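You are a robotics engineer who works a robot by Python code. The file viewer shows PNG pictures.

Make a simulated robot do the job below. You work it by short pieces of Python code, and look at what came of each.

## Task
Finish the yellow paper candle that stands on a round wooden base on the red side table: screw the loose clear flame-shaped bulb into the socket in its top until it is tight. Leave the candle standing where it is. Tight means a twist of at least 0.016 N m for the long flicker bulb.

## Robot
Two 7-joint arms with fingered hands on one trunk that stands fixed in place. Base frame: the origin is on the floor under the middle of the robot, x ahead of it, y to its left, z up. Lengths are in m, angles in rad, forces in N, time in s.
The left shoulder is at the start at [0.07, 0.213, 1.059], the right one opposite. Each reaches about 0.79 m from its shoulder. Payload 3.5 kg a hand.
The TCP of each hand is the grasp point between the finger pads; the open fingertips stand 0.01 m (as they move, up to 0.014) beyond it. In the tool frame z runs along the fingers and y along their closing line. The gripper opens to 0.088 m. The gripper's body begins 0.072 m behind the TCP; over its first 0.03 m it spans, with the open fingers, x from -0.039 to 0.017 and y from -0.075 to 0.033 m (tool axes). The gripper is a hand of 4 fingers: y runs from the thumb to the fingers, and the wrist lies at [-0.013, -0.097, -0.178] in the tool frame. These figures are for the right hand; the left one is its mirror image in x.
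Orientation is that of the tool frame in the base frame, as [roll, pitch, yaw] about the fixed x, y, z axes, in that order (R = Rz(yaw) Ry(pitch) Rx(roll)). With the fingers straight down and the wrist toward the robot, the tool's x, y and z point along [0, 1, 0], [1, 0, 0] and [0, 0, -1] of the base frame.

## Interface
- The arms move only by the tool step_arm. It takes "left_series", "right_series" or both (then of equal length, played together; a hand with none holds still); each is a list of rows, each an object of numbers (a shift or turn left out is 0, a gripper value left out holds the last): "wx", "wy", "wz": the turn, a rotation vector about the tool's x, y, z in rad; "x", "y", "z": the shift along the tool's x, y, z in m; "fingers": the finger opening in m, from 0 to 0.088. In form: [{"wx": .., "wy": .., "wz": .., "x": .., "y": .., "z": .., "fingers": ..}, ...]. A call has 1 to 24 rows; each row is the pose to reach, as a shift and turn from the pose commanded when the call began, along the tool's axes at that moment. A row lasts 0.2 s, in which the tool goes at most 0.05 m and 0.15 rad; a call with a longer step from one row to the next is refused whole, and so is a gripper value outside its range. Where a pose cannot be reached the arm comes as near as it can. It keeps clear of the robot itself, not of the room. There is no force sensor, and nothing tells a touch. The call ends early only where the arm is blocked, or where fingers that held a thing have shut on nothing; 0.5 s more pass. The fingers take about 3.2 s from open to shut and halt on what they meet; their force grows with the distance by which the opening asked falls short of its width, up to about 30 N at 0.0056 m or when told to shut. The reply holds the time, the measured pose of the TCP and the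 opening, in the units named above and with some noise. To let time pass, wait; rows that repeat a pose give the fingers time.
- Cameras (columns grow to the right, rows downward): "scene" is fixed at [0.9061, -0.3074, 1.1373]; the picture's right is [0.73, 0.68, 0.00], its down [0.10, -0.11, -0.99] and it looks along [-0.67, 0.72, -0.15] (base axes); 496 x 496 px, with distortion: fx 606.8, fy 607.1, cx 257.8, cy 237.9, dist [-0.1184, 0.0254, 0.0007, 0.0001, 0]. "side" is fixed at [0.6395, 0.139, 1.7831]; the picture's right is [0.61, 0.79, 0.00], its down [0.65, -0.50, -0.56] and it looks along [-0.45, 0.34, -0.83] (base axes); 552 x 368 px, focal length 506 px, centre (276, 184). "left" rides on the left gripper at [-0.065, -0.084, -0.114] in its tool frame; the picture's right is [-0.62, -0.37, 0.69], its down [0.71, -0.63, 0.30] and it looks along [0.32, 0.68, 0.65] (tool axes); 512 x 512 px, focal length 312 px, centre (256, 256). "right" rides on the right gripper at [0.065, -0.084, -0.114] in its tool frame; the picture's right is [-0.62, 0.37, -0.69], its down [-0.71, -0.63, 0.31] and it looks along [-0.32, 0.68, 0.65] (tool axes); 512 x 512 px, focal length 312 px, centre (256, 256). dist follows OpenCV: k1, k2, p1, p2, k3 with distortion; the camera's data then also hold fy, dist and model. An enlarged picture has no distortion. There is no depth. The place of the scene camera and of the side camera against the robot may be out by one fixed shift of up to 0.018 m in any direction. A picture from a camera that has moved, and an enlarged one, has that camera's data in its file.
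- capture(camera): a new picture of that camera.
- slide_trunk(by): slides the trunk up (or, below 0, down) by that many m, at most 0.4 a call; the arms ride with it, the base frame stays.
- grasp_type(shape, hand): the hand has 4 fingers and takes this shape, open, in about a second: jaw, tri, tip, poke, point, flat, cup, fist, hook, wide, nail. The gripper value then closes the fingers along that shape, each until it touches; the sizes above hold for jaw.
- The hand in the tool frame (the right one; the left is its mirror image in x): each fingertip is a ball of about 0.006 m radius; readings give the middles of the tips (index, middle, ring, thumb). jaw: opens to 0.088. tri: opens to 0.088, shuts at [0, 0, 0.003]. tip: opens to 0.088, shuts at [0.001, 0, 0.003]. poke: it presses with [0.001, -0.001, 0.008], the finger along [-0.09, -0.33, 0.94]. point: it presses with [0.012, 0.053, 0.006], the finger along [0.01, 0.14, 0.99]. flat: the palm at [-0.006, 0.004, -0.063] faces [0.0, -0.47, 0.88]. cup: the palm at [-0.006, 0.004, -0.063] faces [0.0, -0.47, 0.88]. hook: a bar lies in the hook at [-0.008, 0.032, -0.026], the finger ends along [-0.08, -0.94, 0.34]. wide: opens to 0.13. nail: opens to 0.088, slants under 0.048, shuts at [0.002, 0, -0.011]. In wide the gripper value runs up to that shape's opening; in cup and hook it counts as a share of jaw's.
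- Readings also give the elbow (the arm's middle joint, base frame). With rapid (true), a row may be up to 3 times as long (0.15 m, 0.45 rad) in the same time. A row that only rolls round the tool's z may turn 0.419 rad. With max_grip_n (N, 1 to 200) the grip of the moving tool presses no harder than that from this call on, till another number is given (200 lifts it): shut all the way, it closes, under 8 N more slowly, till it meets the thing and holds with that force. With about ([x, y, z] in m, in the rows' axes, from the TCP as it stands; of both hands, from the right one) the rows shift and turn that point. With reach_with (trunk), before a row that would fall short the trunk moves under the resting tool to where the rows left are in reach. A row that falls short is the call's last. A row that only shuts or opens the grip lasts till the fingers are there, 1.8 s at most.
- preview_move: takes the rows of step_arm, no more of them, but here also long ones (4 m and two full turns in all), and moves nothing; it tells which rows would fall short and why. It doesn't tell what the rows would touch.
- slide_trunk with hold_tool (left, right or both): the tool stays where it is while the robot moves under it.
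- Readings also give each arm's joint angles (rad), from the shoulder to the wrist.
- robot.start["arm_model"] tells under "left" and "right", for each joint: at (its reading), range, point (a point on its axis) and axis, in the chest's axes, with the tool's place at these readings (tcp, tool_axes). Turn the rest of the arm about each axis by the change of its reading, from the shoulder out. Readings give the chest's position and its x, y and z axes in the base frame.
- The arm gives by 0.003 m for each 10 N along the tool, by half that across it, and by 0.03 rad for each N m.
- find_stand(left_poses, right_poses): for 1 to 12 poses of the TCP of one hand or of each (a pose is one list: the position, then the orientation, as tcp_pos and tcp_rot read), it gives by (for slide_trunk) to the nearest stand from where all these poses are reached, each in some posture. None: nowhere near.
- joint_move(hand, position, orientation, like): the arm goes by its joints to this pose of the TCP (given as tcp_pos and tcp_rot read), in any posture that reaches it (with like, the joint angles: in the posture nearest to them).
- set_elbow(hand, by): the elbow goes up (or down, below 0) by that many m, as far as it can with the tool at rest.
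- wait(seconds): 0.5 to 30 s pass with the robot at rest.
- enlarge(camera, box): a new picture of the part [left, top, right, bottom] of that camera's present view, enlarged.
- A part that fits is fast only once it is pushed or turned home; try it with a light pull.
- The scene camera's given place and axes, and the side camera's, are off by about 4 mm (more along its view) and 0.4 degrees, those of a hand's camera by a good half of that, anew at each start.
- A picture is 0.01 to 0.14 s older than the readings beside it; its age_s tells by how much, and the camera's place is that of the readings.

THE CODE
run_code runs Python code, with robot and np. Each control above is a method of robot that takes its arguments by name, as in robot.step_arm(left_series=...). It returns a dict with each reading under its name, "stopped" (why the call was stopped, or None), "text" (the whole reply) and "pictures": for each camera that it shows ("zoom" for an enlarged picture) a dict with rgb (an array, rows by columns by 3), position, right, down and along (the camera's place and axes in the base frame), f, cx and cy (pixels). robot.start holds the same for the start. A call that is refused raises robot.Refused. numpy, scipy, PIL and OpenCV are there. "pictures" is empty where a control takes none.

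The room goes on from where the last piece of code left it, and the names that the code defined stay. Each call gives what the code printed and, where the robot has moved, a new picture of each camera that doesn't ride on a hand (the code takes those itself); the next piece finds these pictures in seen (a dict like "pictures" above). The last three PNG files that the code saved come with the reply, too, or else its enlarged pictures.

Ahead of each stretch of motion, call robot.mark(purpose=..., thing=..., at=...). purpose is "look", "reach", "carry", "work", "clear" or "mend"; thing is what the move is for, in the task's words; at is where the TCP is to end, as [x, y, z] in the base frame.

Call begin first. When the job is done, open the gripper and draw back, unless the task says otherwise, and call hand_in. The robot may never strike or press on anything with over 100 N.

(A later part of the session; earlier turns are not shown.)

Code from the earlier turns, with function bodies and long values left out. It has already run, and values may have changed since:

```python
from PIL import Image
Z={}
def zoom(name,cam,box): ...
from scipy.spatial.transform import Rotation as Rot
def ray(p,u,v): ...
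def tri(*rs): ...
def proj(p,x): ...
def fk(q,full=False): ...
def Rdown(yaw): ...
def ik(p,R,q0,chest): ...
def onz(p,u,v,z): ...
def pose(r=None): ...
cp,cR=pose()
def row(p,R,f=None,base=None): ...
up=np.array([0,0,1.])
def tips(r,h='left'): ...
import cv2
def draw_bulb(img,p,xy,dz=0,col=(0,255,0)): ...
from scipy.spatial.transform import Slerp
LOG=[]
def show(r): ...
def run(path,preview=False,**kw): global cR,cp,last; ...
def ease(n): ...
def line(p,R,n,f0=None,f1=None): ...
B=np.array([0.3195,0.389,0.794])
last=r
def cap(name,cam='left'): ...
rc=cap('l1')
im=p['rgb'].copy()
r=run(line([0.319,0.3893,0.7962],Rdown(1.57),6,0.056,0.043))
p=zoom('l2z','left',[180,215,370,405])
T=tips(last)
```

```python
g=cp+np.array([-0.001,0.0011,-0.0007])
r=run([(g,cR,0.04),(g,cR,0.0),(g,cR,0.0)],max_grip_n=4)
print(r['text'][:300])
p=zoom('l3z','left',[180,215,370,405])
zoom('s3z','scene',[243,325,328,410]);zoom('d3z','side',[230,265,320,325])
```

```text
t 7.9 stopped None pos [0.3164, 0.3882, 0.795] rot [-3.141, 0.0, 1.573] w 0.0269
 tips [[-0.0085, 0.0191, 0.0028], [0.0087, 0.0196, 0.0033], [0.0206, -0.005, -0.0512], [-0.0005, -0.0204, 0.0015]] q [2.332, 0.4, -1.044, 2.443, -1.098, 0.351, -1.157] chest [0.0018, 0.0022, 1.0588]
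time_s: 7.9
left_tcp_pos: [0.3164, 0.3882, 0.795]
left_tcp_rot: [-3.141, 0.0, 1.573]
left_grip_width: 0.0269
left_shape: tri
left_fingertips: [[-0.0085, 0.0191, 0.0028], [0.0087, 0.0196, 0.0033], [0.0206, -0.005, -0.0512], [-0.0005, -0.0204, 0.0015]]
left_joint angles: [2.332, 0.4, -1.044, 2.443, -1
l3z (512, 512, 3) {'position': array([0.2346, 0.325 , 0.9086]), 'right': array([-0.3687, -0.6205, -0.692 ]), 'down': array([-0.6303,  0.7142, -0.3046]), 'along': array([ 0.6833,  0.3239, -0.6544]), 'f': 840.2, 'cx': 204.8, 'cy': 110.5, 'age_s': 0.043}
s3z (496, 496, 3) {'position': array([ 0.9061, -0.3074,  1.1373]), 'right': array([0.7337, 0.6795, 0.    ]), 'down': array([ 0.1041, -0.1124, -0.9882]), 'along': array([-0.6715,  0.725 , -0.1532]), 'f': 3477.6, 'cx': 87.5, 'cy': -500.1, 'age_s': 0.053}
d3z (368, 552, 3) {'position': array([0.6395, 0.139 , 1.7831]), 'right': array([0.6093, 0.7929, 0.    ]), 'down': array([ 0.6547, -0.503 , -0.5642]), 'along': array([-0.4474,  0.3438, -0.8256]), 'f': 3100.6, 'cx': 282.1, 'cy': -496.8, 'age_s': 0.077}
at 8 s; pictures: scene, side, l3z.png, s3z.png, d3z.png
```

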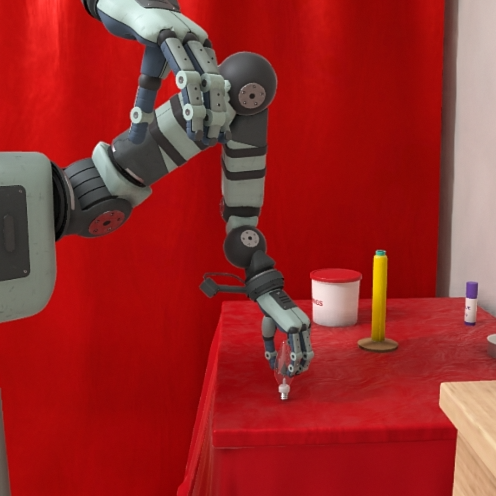

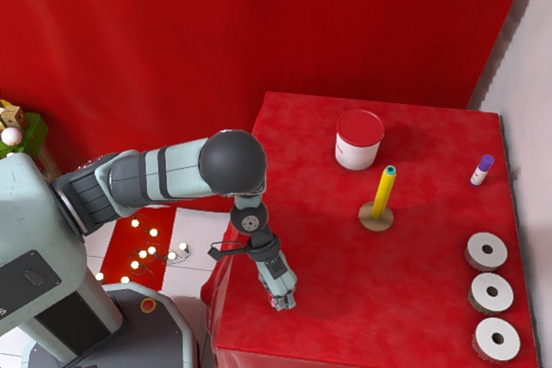

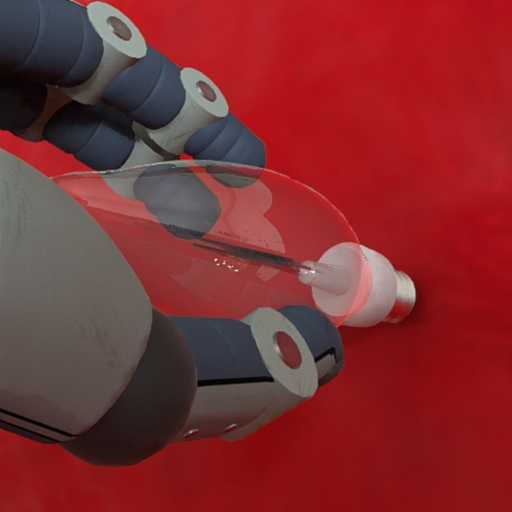

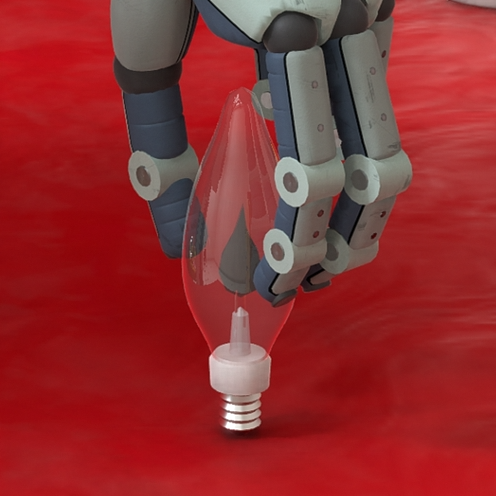

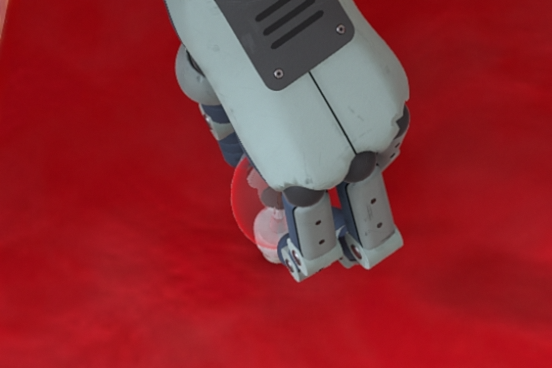

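```python
from scipy.interpolate import PchipInterpolator
GRASP=cp.copy()
C=np.array([0.2875,0.7156,0.9855]);Y0=4.4
robot.mark(purpose='carry',thing='clear flame-shaped bulb',at=(C-up*0.003).tolist())
def bez(P,s):
    P=np.array(P,float)
    while len(P)>1:P=P[:-1]*(1-s)+P[1:]*s
    return P[0]
M=np.array([0.308,0.50,0.965])
path=[(bez([cp,cp+up*.11,M],s),Rdown(1.57+0.35*s**3),None) for s in ease(10)]
def trap(n,k=3):
    v=np.minimum(np.minimum(np.arange(1,n+1),np.arange(n,0,-1)),k).astype(float);return np.cumsum(v)/v.sum()
E=C+up*0.016
path2=[(bez([M,M+[-.005,.1,.07],E+up*.025,E],s),Rdown(1.92+(Y0-1.92)*s),None) for s in trap(21)]
txt=robot.preview_move(left_series=[row(*a) for a in path[1::2]+path2[::2]])['text'];print(txt)
if txt.startswith('every'):
    r=run(path)
    if not r['stopped'] and r['left_grip_width']>0.02:
        r=run(path2)
    zoom('l4z','left',[250,215,440,405]);zoom('s4z','scene',[340,185,425,270]);zoom('d4z','side',[350,130,440,190])
```

```text
every row is in reach
left fingertips at the last pose, as now bent (base frame): [[0.272, 0.728, 0.999], [0.267, 0.713, 0.999], [0.286, 0.693, 1.053], [0.307, 0.709, 1.0]]
t 10.5 stopped None pos [0.3096, 0.4994, 0.9627] rot [3.137, -0.002, 1.921] w 0.0265
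 tips [[-0.0072, 0.0181, 0.0034], [0.0078, 0.0187, 0.0031], [0.0212, -0.0051, -0.052], [-0.0005, -0.0204, 0.0015]] q [2.656, 0.099, -1.477, 2.204, -1.026, -0.138, -0.52] chest [0.0016, 0.0022, 1.0594]
t 15.2 stopped None pos [0.2869, 0.7148, 1.0017] rot [-3.137, -0.006, -1.89] w 0.0269
 tips [[-0.0072, 0.0181, 0.0034], [0.0078, 0.0187, 0.0031], [0.0212, -0.0051, -0.052], [-0.0005, -0.0204, 0.0015]] q [2.231, 0.586, -1.171, 0.827, 0.007, -1.494, 1.641] chest [0.0037, 0.0027, 1.057]
l4z (512, 512, 3) {'position': array([0.3867, 0.752 , 1.115 ]), 'right': array([ 0.5427,  0.4704, -0.6958]), 'down': array([ 0.375 , -0.877 , -0.3005]), 'along': array([-0.7515, -0.0978, -0.6524]), 'f': 840.2, 'cx': 16.2, 'cy': 110.5, 'age_s': 0.033}
s4z (496, 496, 3) {'position': array([ 0.9061, -0.3074,  1.1373]), 'right': array([0.7337, 0.6795, 0.    ]), 'down': array([ 0.1041, -0.1124, -0.9882]), 'along': array([-0.6715,  0.725 , -0.1532]), 'f': 3477.6, 'cx': -472.2, 'cy': 308.3, 'age_s': 0.043}
d4z (368, 552, 3) {'position': array([0.6395, 0.139 , 1.7831]), 'right': array([0.6093, 0.7929, 0.    ]), 'down': array([ 0.6547, -0.503 , -0.5642]), 'along': array([-0.4474,  0.3438, -0.8256]), 'f': 3100.6, 'cx': -453.9, 'cy': 331.2, 'age_s': 0.067}
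at 15 s; pictures: scene, side, l4z.png, s4z.png, d4z.png
```

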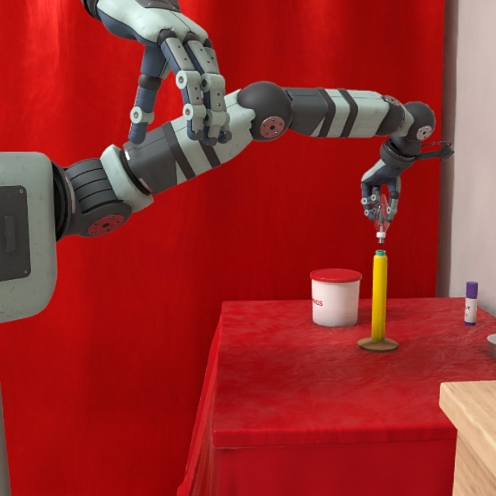

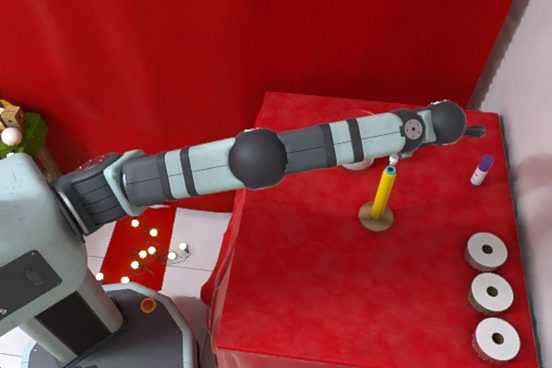

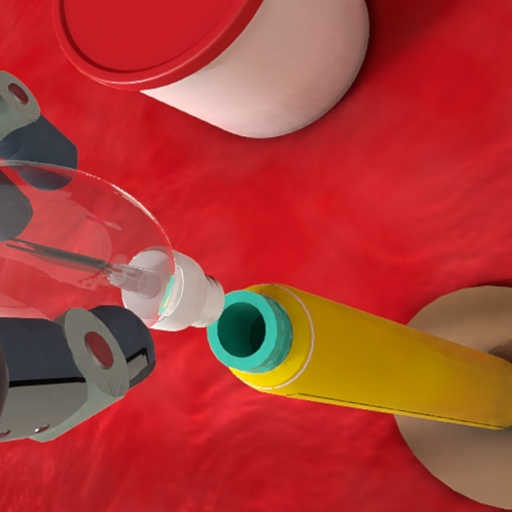

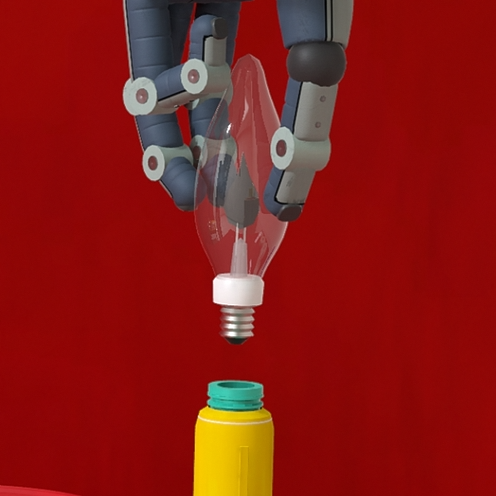

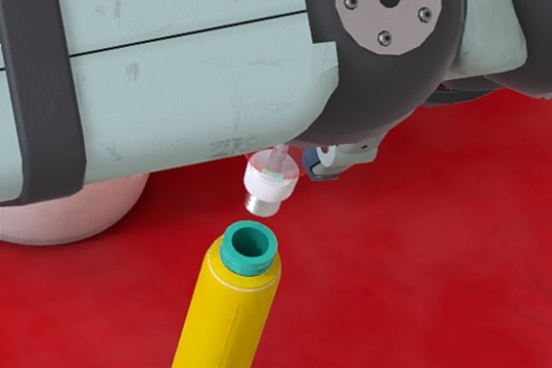

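```python
def zoom2(name,cam,box,k=2):
    r=robot.enlarge(camera=cam,box=box);p=dict(r['pictures']['zoom'])
    im=Image.fromarray(p['rgb']);im=im.resize((im.width*k,im.height*k),Image.LANCZOS)
    p['rgb']=np.array(im);p['f']*=k;p['cx']*=k;p['cy']*=k;Z[name]=p;im.save(name+'.png');return p
SB=[358,222,404,268];DB=[365,146,419,182];LB=[285,285,375,375]
zoom2('s5','scene',SB);zoom2('d5','side',DB);zoom2('l5','left',LB)
```

```text
at 15 s; pictures: s5.png, d5.png, l5.png
```

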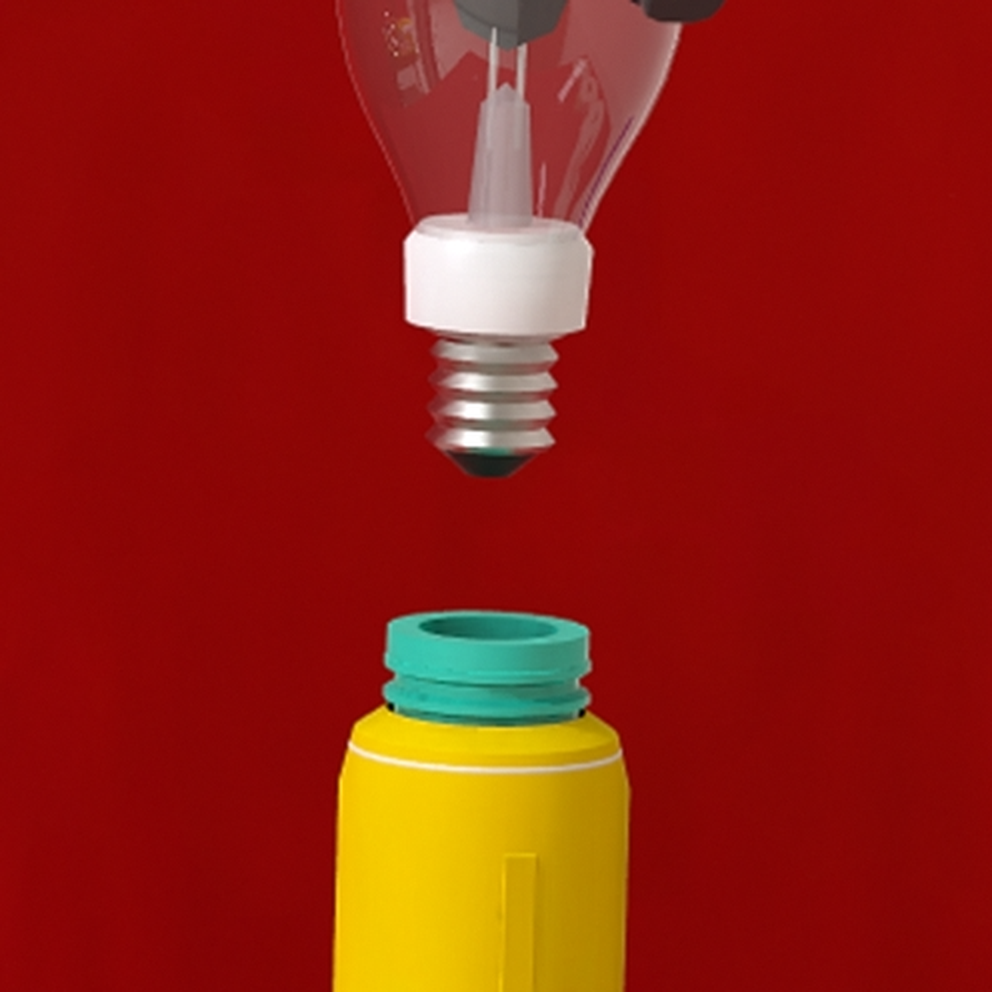

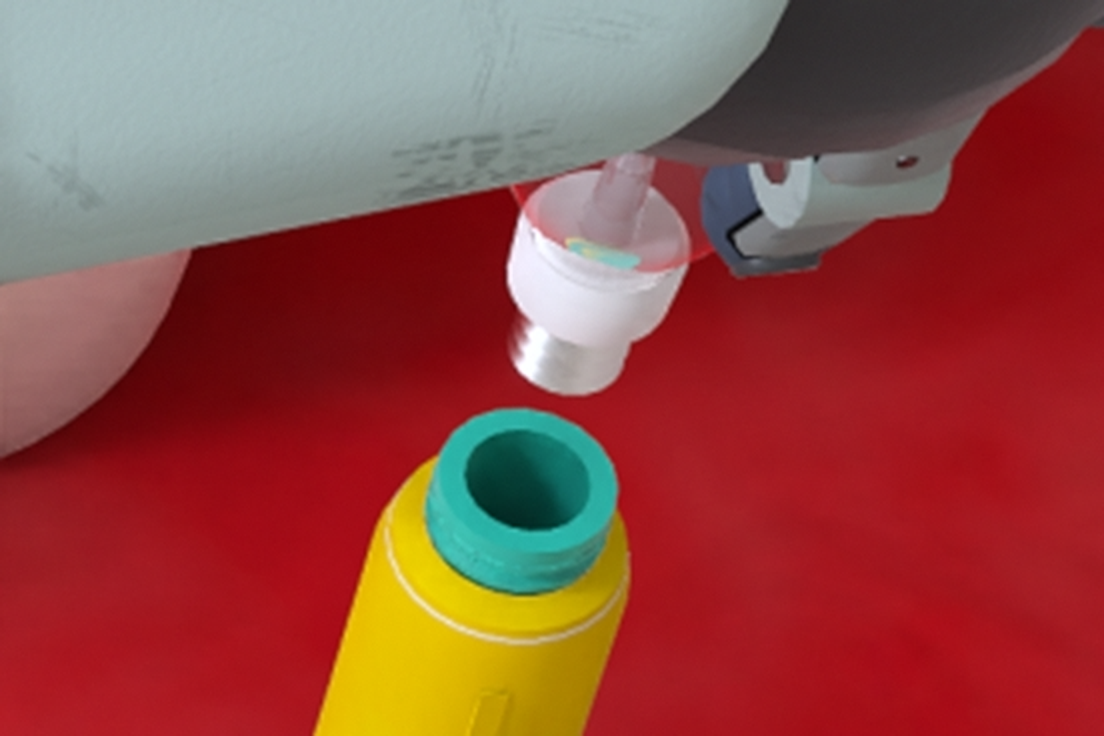

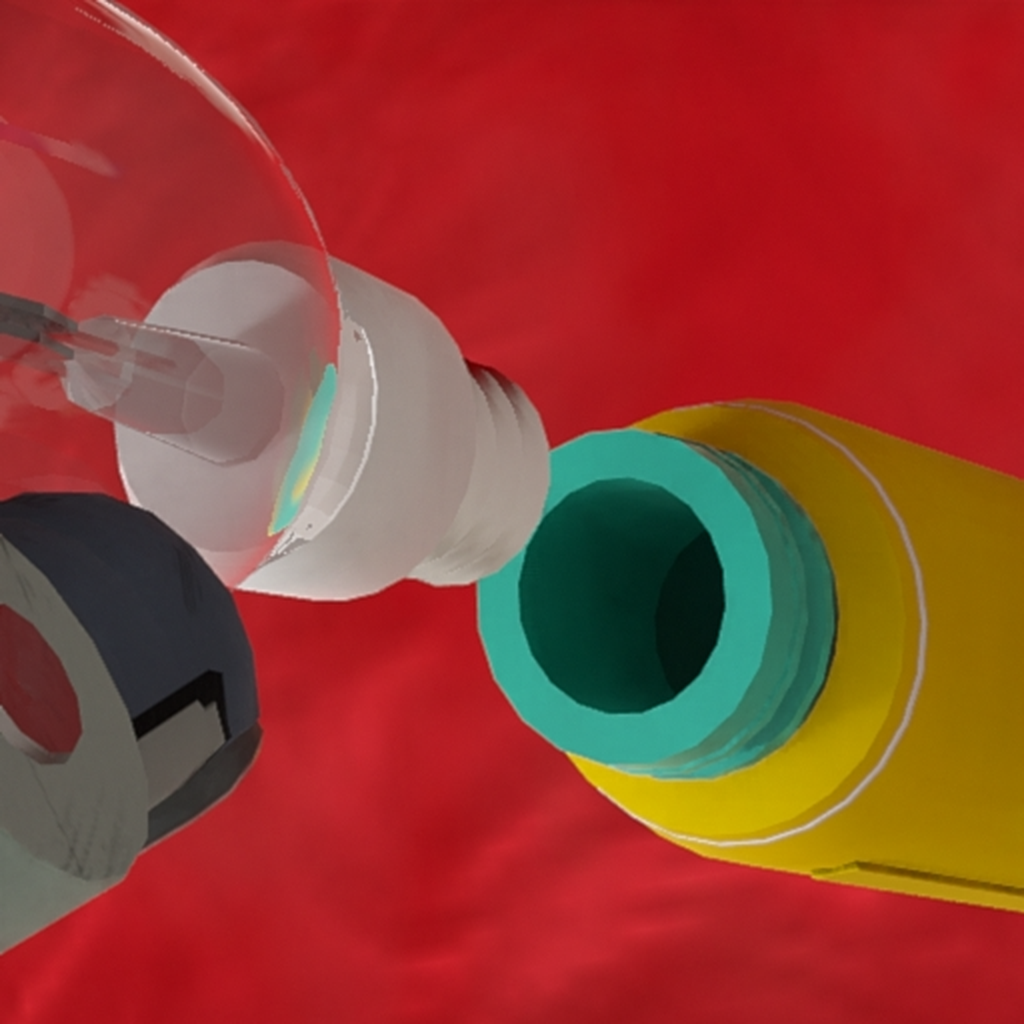

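```python
SOCK,e=tri(ray(Z['s5'],488,630),ray(Z['d5'],528,480));print('socket',SOCK,e)
th,e=tri(ray(Z['s5'],491,438),ray(Z['d5'],567,345));print('thread',th-SOCK,e)
co,e=tri(ray(Z['s5'],500,229),ray(Z['d5'],607,226));print('collar',co-SOCK,e)
def anchored(p,uv,X,shift=np.array([0.007,-0.008,-0.002])):
    q=dict(p);q['position']=np.array(p['position'])+shift
    o,d=ray(q,*uv);c=(X-o)-d*((X-o)@d);q['position']=o+c;print('anchor',c);return q
L=anchored(Z['l5'],(622,595),SOCK)
for n,s,l in (('thread',(491,438),(454,477)),('collar',(500,229),(246,427))):
    x,e=tri(ray(Z['s5'],*s),ray(L,*l));print(n,x-SOCK,e)
L4=dict(Z['l4z']);L4['position']=L['position']
for k in ('right','down','along'):L4[k]=L[k]
x,e=tri(ray(Z['s4z'],244,153),ray(L4,4,242));print('flame tip',x-SOCK,e)
# candle axis in hand cam
for h in (0,0.0115,0.1,0.18):
    print(h,proj(L4,SOCK+np.array([0.0014,-0.0008,-0.18])*h/0.18))
print(cp,Rot.from_matrix(cR).as_euler('xyz'))
```

```text
socket [0.2944 0.7056 0.9312] [0.0001, 0.0001]
thread [-0.0027  0.0038  0.017 ] [0.0, 0.0]
collar [-0.0027  0.0042  0.0363] [0.0, 0.0]
anchor [ 0.001   0.0011 -0.0008]
thread [-0.0023  0.0032  0.0171] [0.0001, 0.0001]
collar [-0.0018  0.003   0.0364] [0.0003, 0.0003]
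flame tip [-0.0026  0.004   0.079 ] [0.0006, 0.0006]
0 [241.7415 329.5967]
0.0115 [266.4823 336.1376]
0.1 [409.8623 374.044 ]
0.18 [494.438  396.4038]
[0.2875 0.7156 1.0015] [-3.1416  0.     -1.8832]
at 15 s; pictures: none, as the robot has not moved
```

```python
tgt=cp+np.array([0.0024,-0.0033,-0.0135])
path=[(bez([cp,tgt+up*.007,tgt],s),cR,None) for s in ease(4)]
r=run(path)
zoom2('s6','scene',SB);zoom2('d6','side',DB);zoom2('l6','left',LB)
```

```text
t 16.3 stopped None pos [0.2905, 0.7134, 0.9877] rot [-3.139, -0.007, -1.89] w 0.0269
 tips [[-0.0072, 0.0181, 0.0034], [0.0078, 0.0187, 0.0031], [0.0212, -0.0051, -0.052], [-0.0005, -0.0204, 0.0015]] q [2.215, 0.574, -1.147, 0.866, 0.017, -1.459, 1.651] chest [0.0037, 0.0026, 1.057]
at 16 s; pictures: scene, side, s6.png, d6.png, l6.png
```

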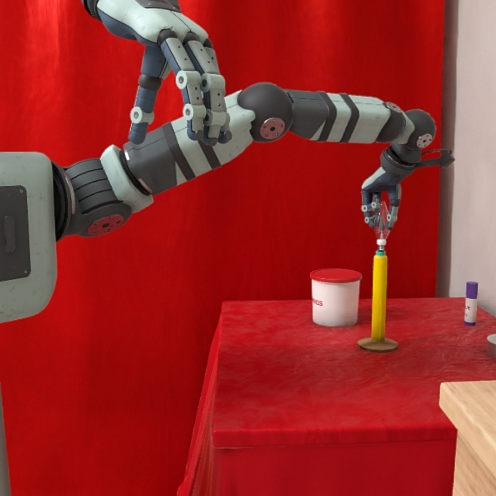

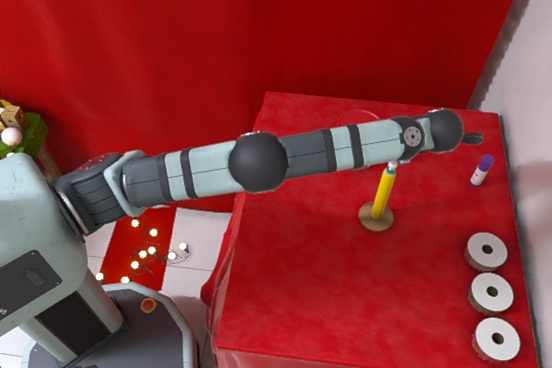

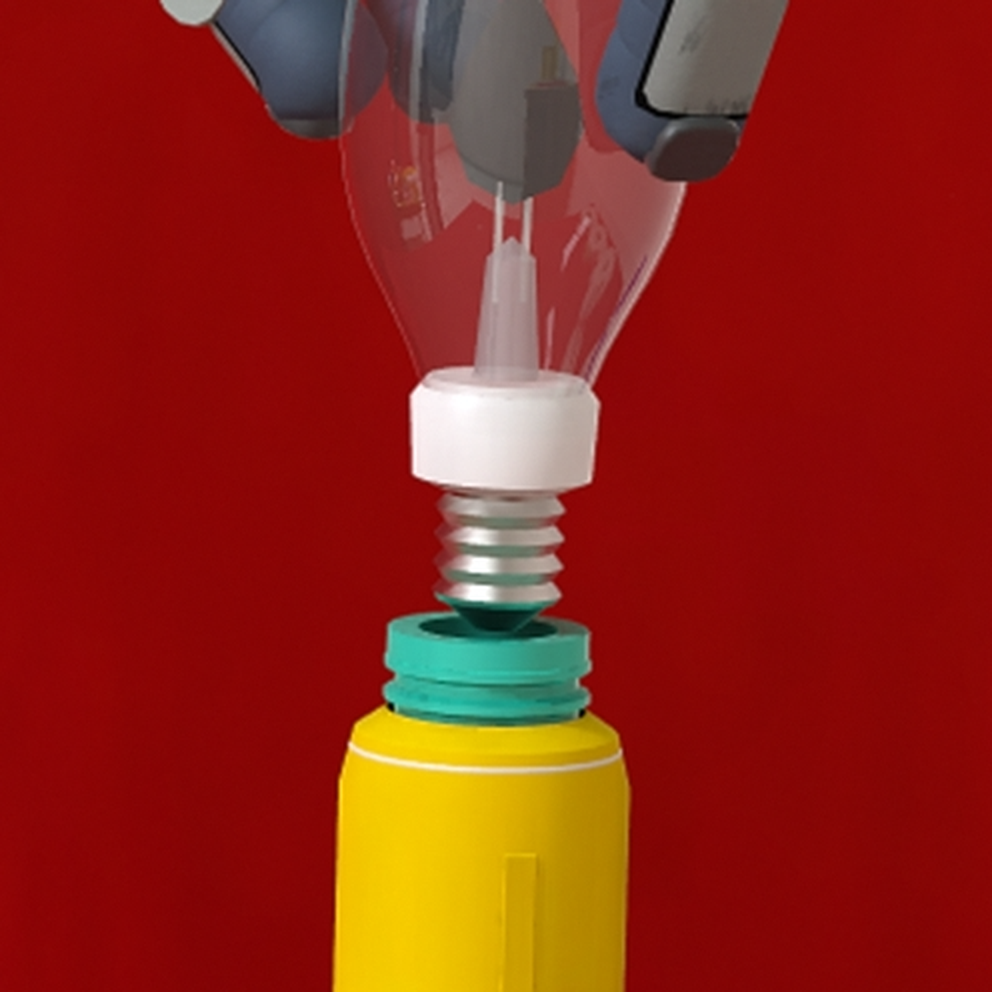

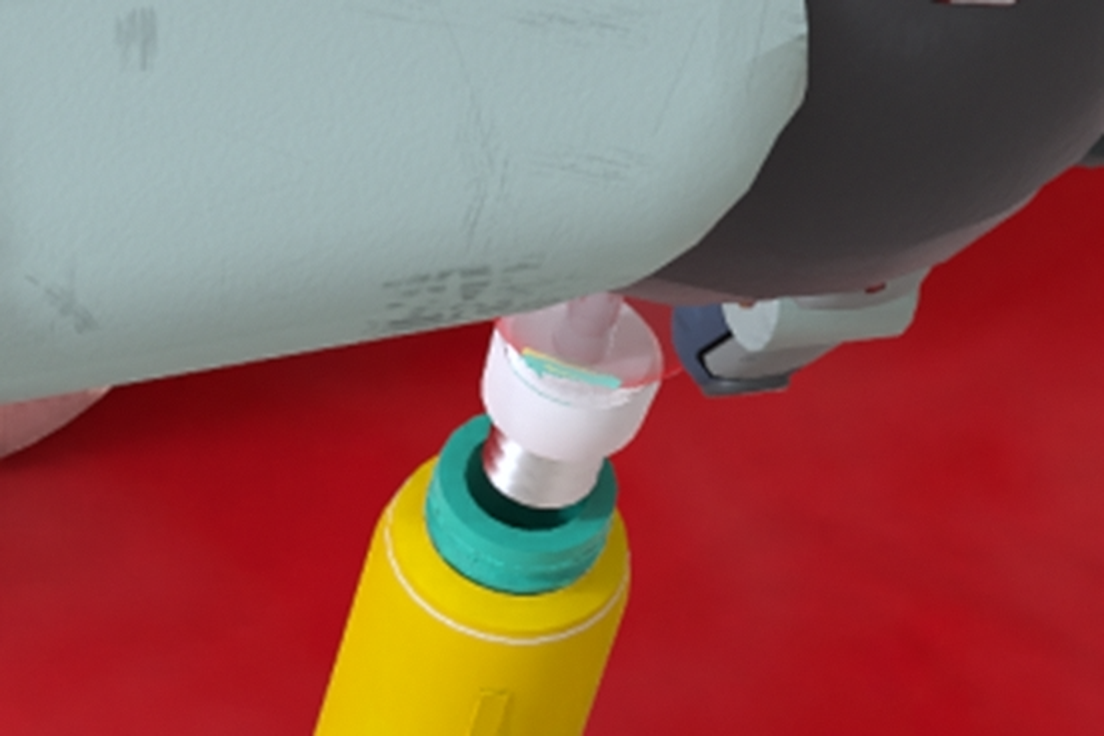

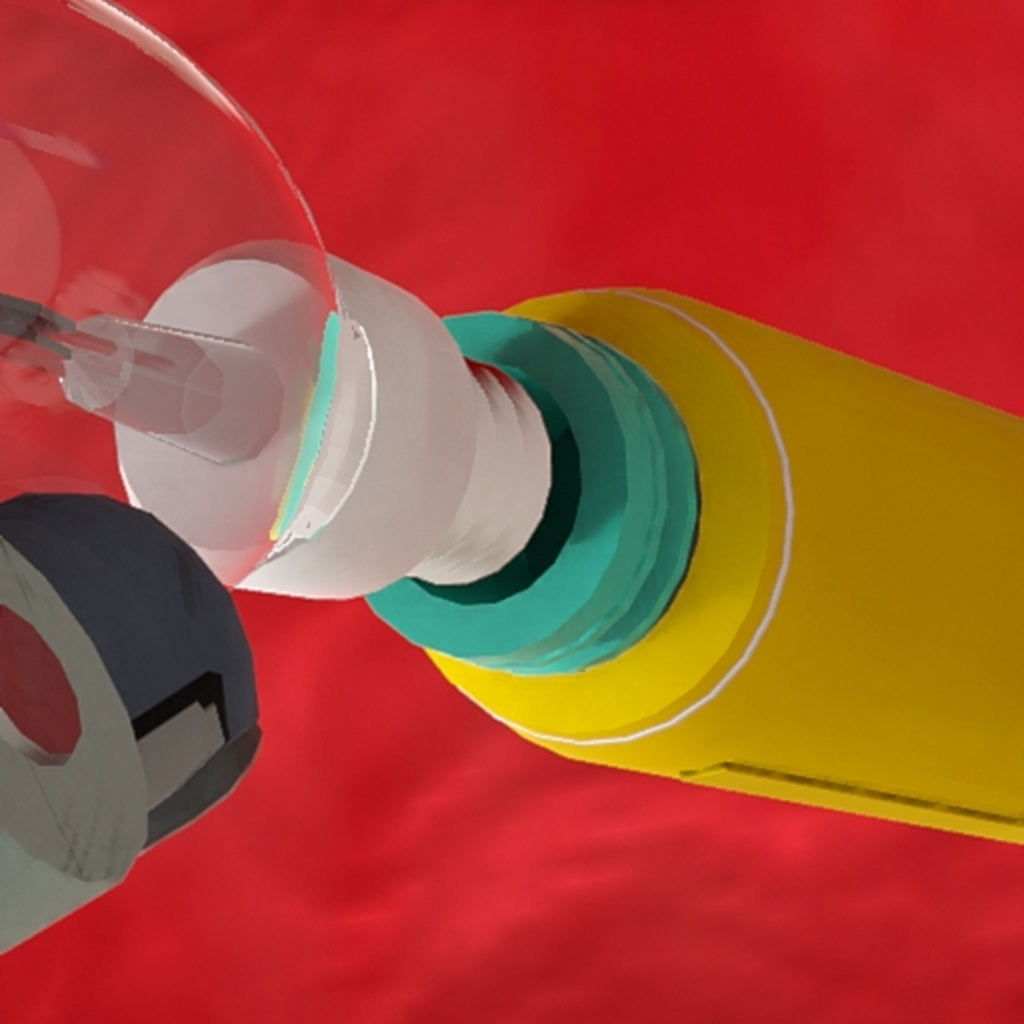

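```python
a,e=tri(ray(Z['s6'],498,592),ray(Z['d6'],541,457));print(a-SOCK,e)
L=anchored(Z['l6'],(476,484),SOCK)
b,e=tri(ray(Z['s6'],498,592),ray(L,454,477));print(b-SOCK,e)
off=(0.3*a+0.7*b)-SOCK
tgt=cp+np.array([-off[0],-off[1],-0.0055]);print(tgt)
path=[(bez([cp,tgt+up*.005,tgt],s),cR,None) for s in ease(4)]
r=run(path)
zoom2('s7','scene',SB);zoom2('d7','side',DB);zoom2('l7','left',LB)
```

```text
[0.0002 0.0009 0.0034] [0.0, 0.0]
anchor [ 0.0009  0.0019 -0.001 ]
[0.0007 0.0003 0.0035] [0.0001, 0.0001]
[0.2893 0.7118 0.9825]
t 18.2 stopped None pos [0.2889, 0.7116, 0.9825] rot [-3.139, -0.007, -1.89] w 0.0246
 tips [[-0.0072, 0.0181, 0.0034], [0.0078, 0.0187, 0.0031], [0.0212, -0.0051, -0.052], [-0.0008, -0.0193, 0.0029]] q [2.213, 0.569, -1.141, 0.892, 0.021, -1.44, 1.655] chest [0.0038, 0.0028, 1.057]
at 18 s; pictures: scene, side, s7.png, d7.png, l7.png
```

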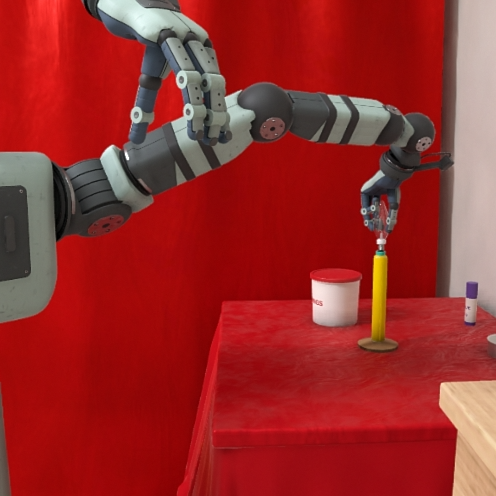

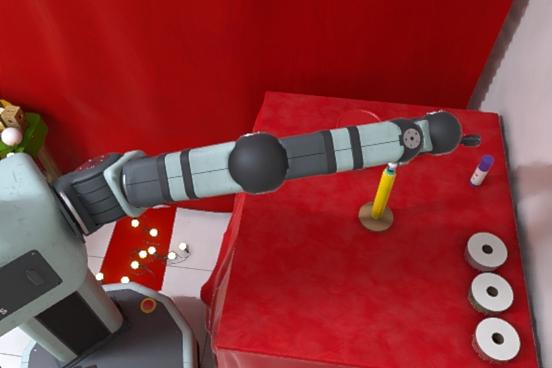

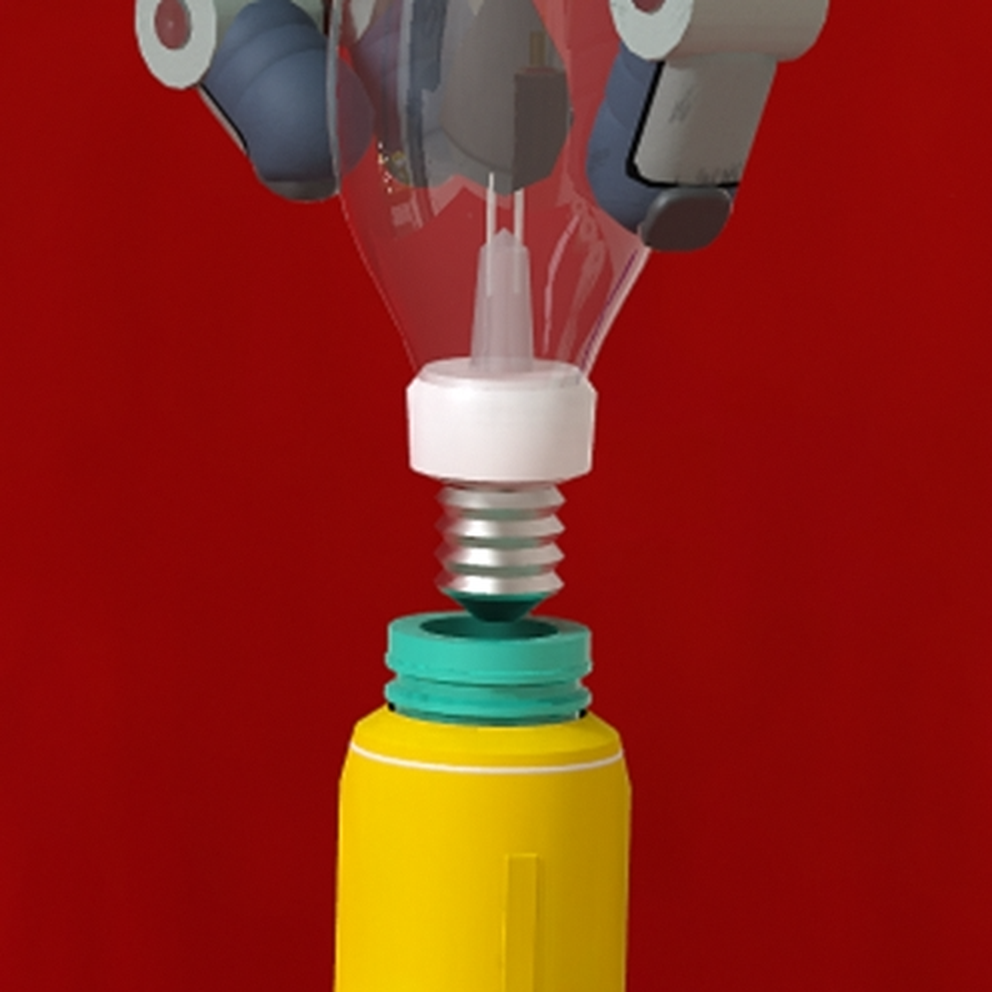

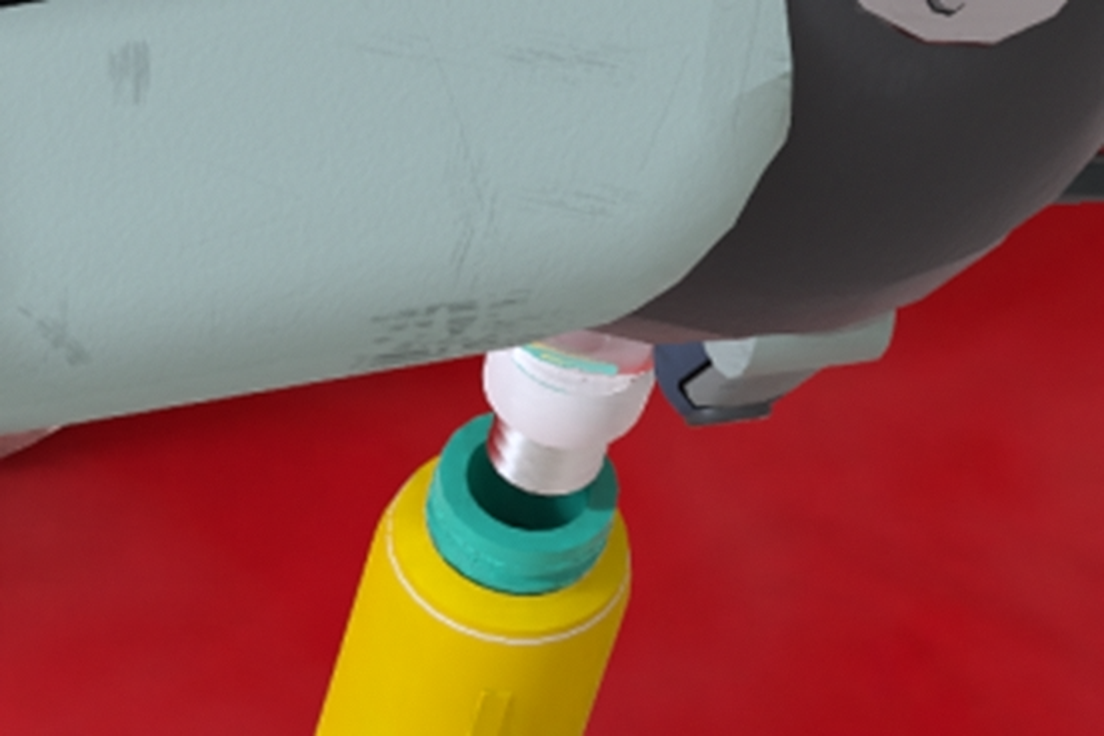

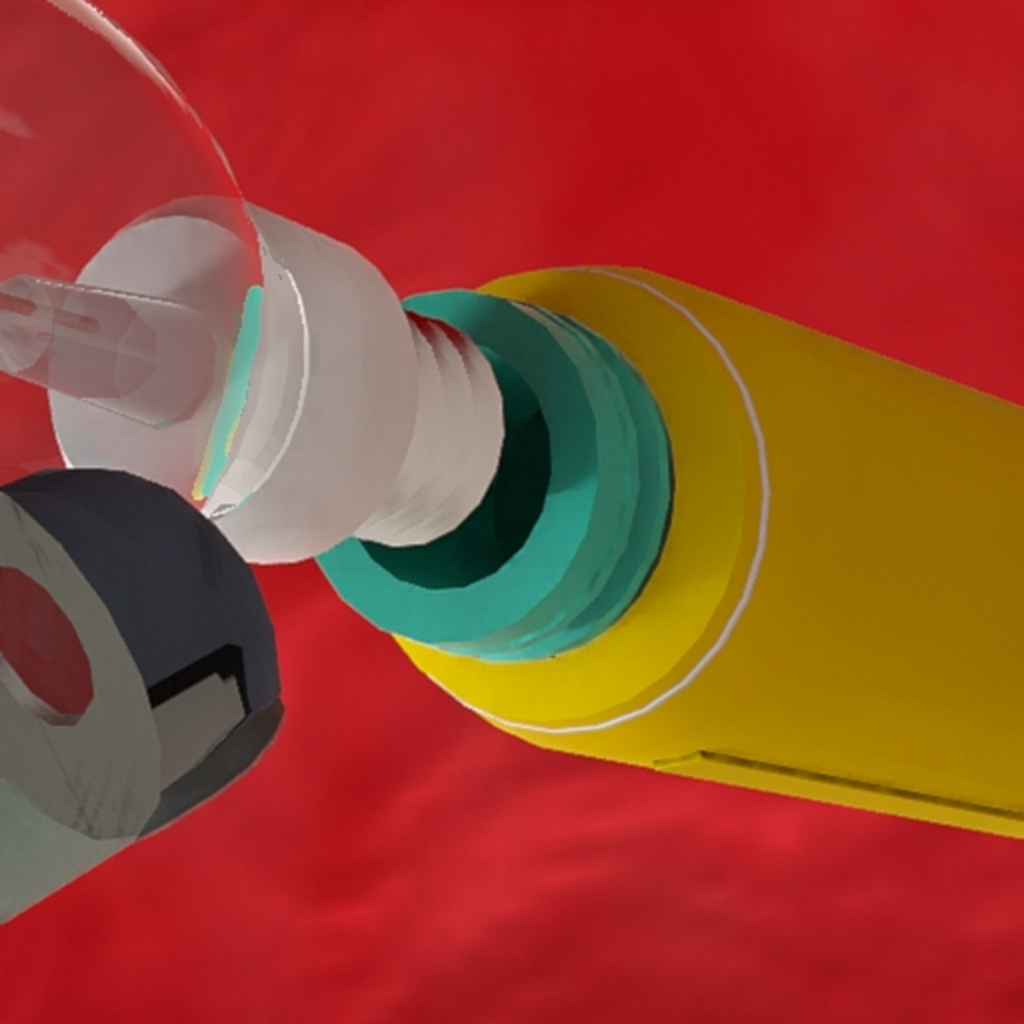

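```python
SW=[340,190,425,275];LW=[190,215,380,405]
zoom2('s7w','scene',SW);zoom2('l7w','left',LW)
a,e=tri(ray(Z['s7'],501,583),ray(Z['d7'],546,445));print(a-SOCK,e)
L=anchored(Z['l7'],(444,465),SOCK)
b,e=tri(ray(Z['s7'],501,583),ray(L,404,434));print(b-SOCK,e)
c,e=tri(ray(Z['s7'],503,373),ray(L,181,387));print(c-SOCK,e)
print(last['text'])
```

```text
[-0.0002  0.0019  0.0041] [0.0001, 0.0001]
anchor [ 0.0015  0.0026 -0.0015]
[0.0002 0.0011 0.0044] [0.0003, 0.0003]
[0.0004 0.0004 0.0237] [0.0001, 0.0001]
time_s: 18.2
left_tcp_pos: [0.2889, 0.7116, 0.9825]
left_tcp_rot: [-3.139, -0.007, -1.89]
left_grip_width: 0.0246
left_shape: tri
left_fingertips: [[-0.0072, 0.0181, 0.0034], [0.0078, 0.0187, 0.0031], [0.0212, -0.0051, -0.052], [-0.0008, -0.0193, 0.0029]]
left_joint angles: [2.213, 0.569, -1.141, 0.892, 0.021, -1.44, 1.655]
left_elbow: [0.2631, 0.3972, 1.187]
right_tcp_pos: [0.5251, 0.0106, 1.1462]
right_tcp_rot: [-3.141, 0.002, 1.571]
right_grip_width: 0.0878
right_shape: jaw
right_fingertips: [[0.0046, 0.049, 0.0026], [-0.009, 0.0494, 0.0037], [-0.0234, 0.0508, 0.0003], [0.0003, -0.0506, 0.0008]]
right_joint angles: [2.676, -0.089, 0.969, 1.194, 1.127, -0.654, -0.279]
right_elbow: [0.2171, -0.1617, 1.3088]
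left joints allow a turn about the tool's z of: [2.793, -0.349]
trunk travel left (down, up): [-0.622, 0.218]
chest position: [0.0038, 0.0028, 1.057]
chest axes: [[1.0, 0.0, -0.0029], [0.0, 1.0, -0.0024], [0.0029, 0.0024, 1.0]]
at 18 s; pictures: s7w.png, l7w.png
```

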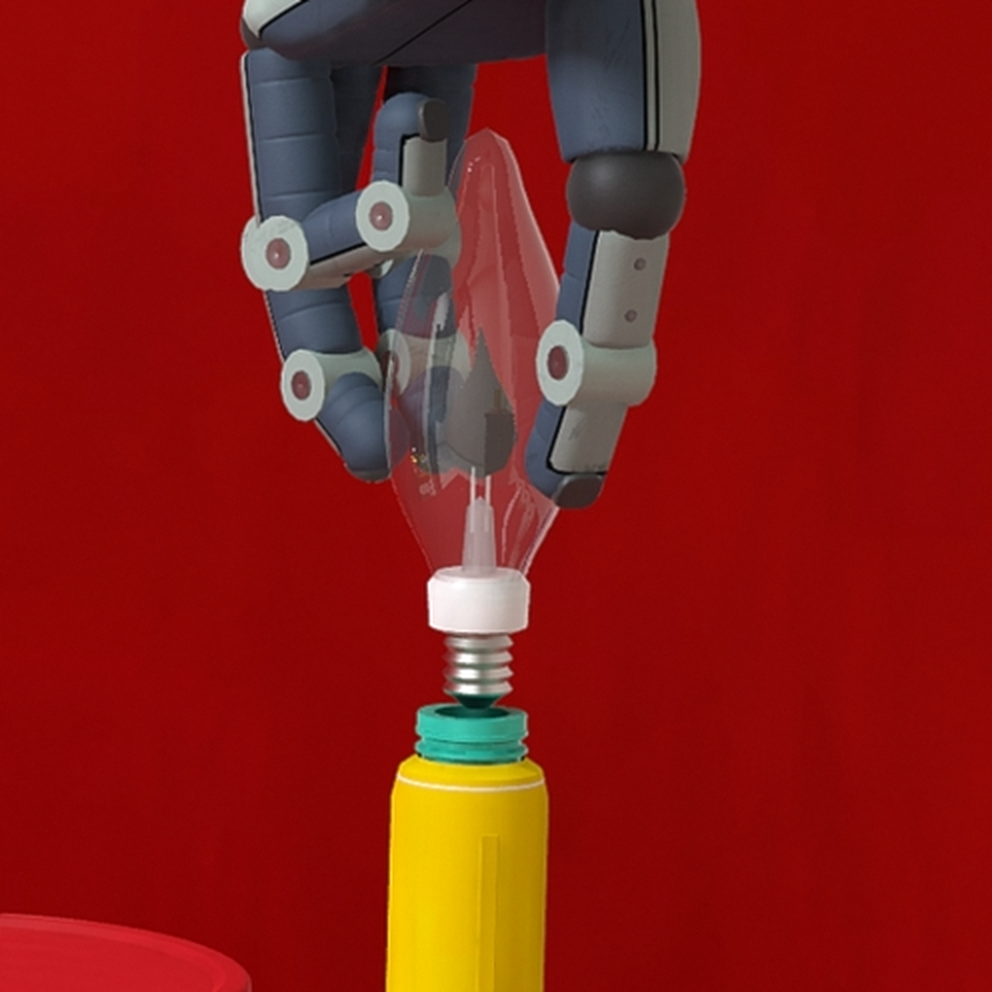

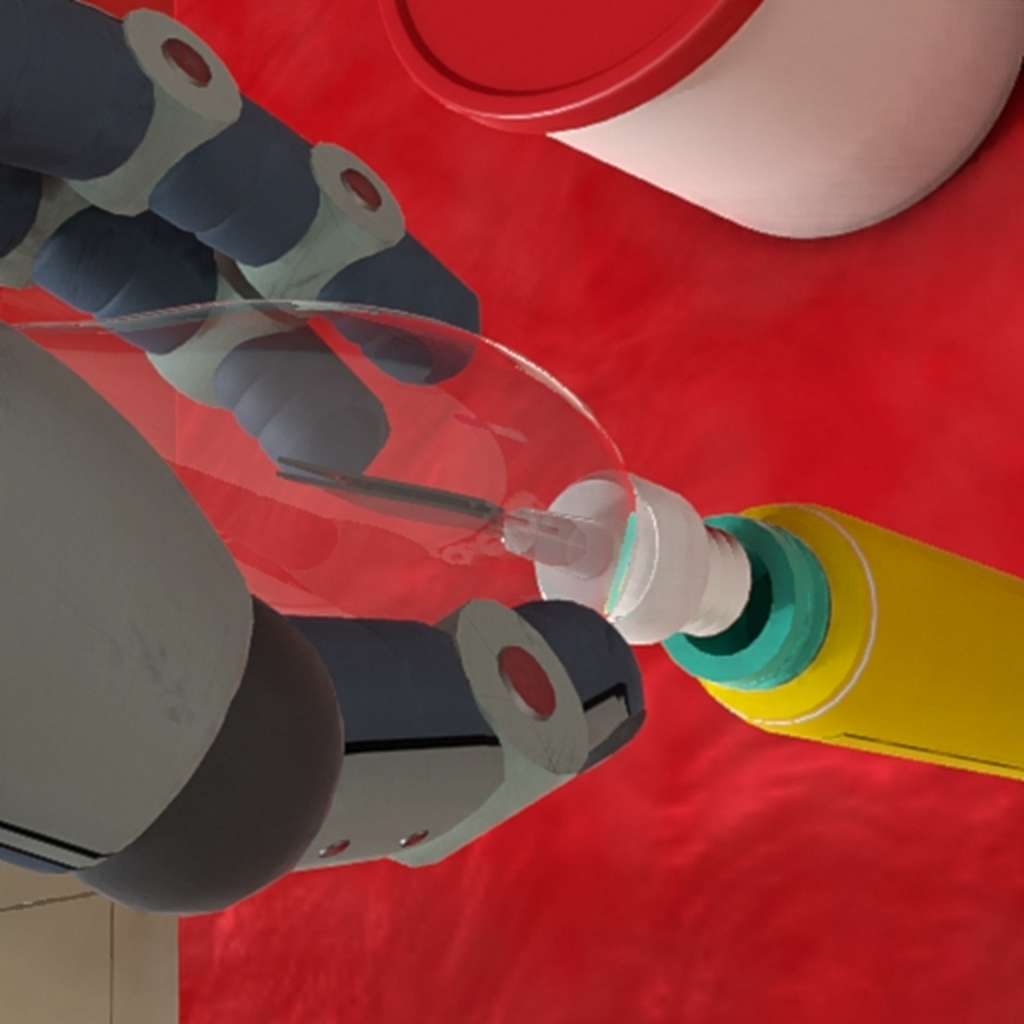

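```python
Lw=dict(Z['l7w'])
for k in ('position','right','down','along'):Lw[k]=L[k]
ft,e=tri(ray(Z['s7w'],482,328),ray(Lw,277,467));print('flame tip',ft-SOCK,e)
ax=(ft-b)/np.linalg.norm(ft-b);vcam=np.array([-0.006,0.004,1]);vcam/=np.linalg.norm(vcam);print(ax)
dR=Rot.from_rotvec(np.cross(ax,vcam)).as_matrix()
off=0.3*a+0.7*b-SOCK-ax*0.0035;print('foot off',off)
foot=cp+np.array([0.0003,0.001,0])-up*0.0495     # bulb foot in command coordinates
newfoot=foot+np.array([-off[0],-off[1],0.0003])
tgt=newfoot+dR@(cp-foot);print(tgt-cp,np.degrees(np.cross(ax,vcam)))
robot.mark(purpose='mend',thing='clear flame-shaped bulb',at=tgt.tolist())
r=run(line(tgt,dR@cR,3))
FOOT_T=cR.T@(newfoot-cp)
zoom2('s8','scene',SB);zoom2('d8','side',DB);zoom2('l8','left',LB)
```

```text
flame tip [-0.0012  0.0004  0.0661] [0.0007, 0.0007]
[-0.0221 -0.0123  0.9997]
foot off [0.0001 0.0014 0.0008]
[ 0.0007 -0.0006  0.0003] [-0.9355  0.9246 -0.0093]
t 19.2 stopped None pos [0.2893, 0.7117, 0.9832] rot [3.135, -0.019, -1.89] w 0.0246
 tips [[-0.0073, 0.0172, 0.0034], [0.0078, 0.0187, 0.0031], [0.0212, -0.0051, -0.052], [-0.0003, -0.0198, 0.0034]] q [2.203, 0.578, -1.141, 0.86, 0.017, -1.47, 1.649] chest [0.0037, 0.0025, 1.057]
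at 19 s; pictures: scene, side, s8.png, d8.png, l8.png
```

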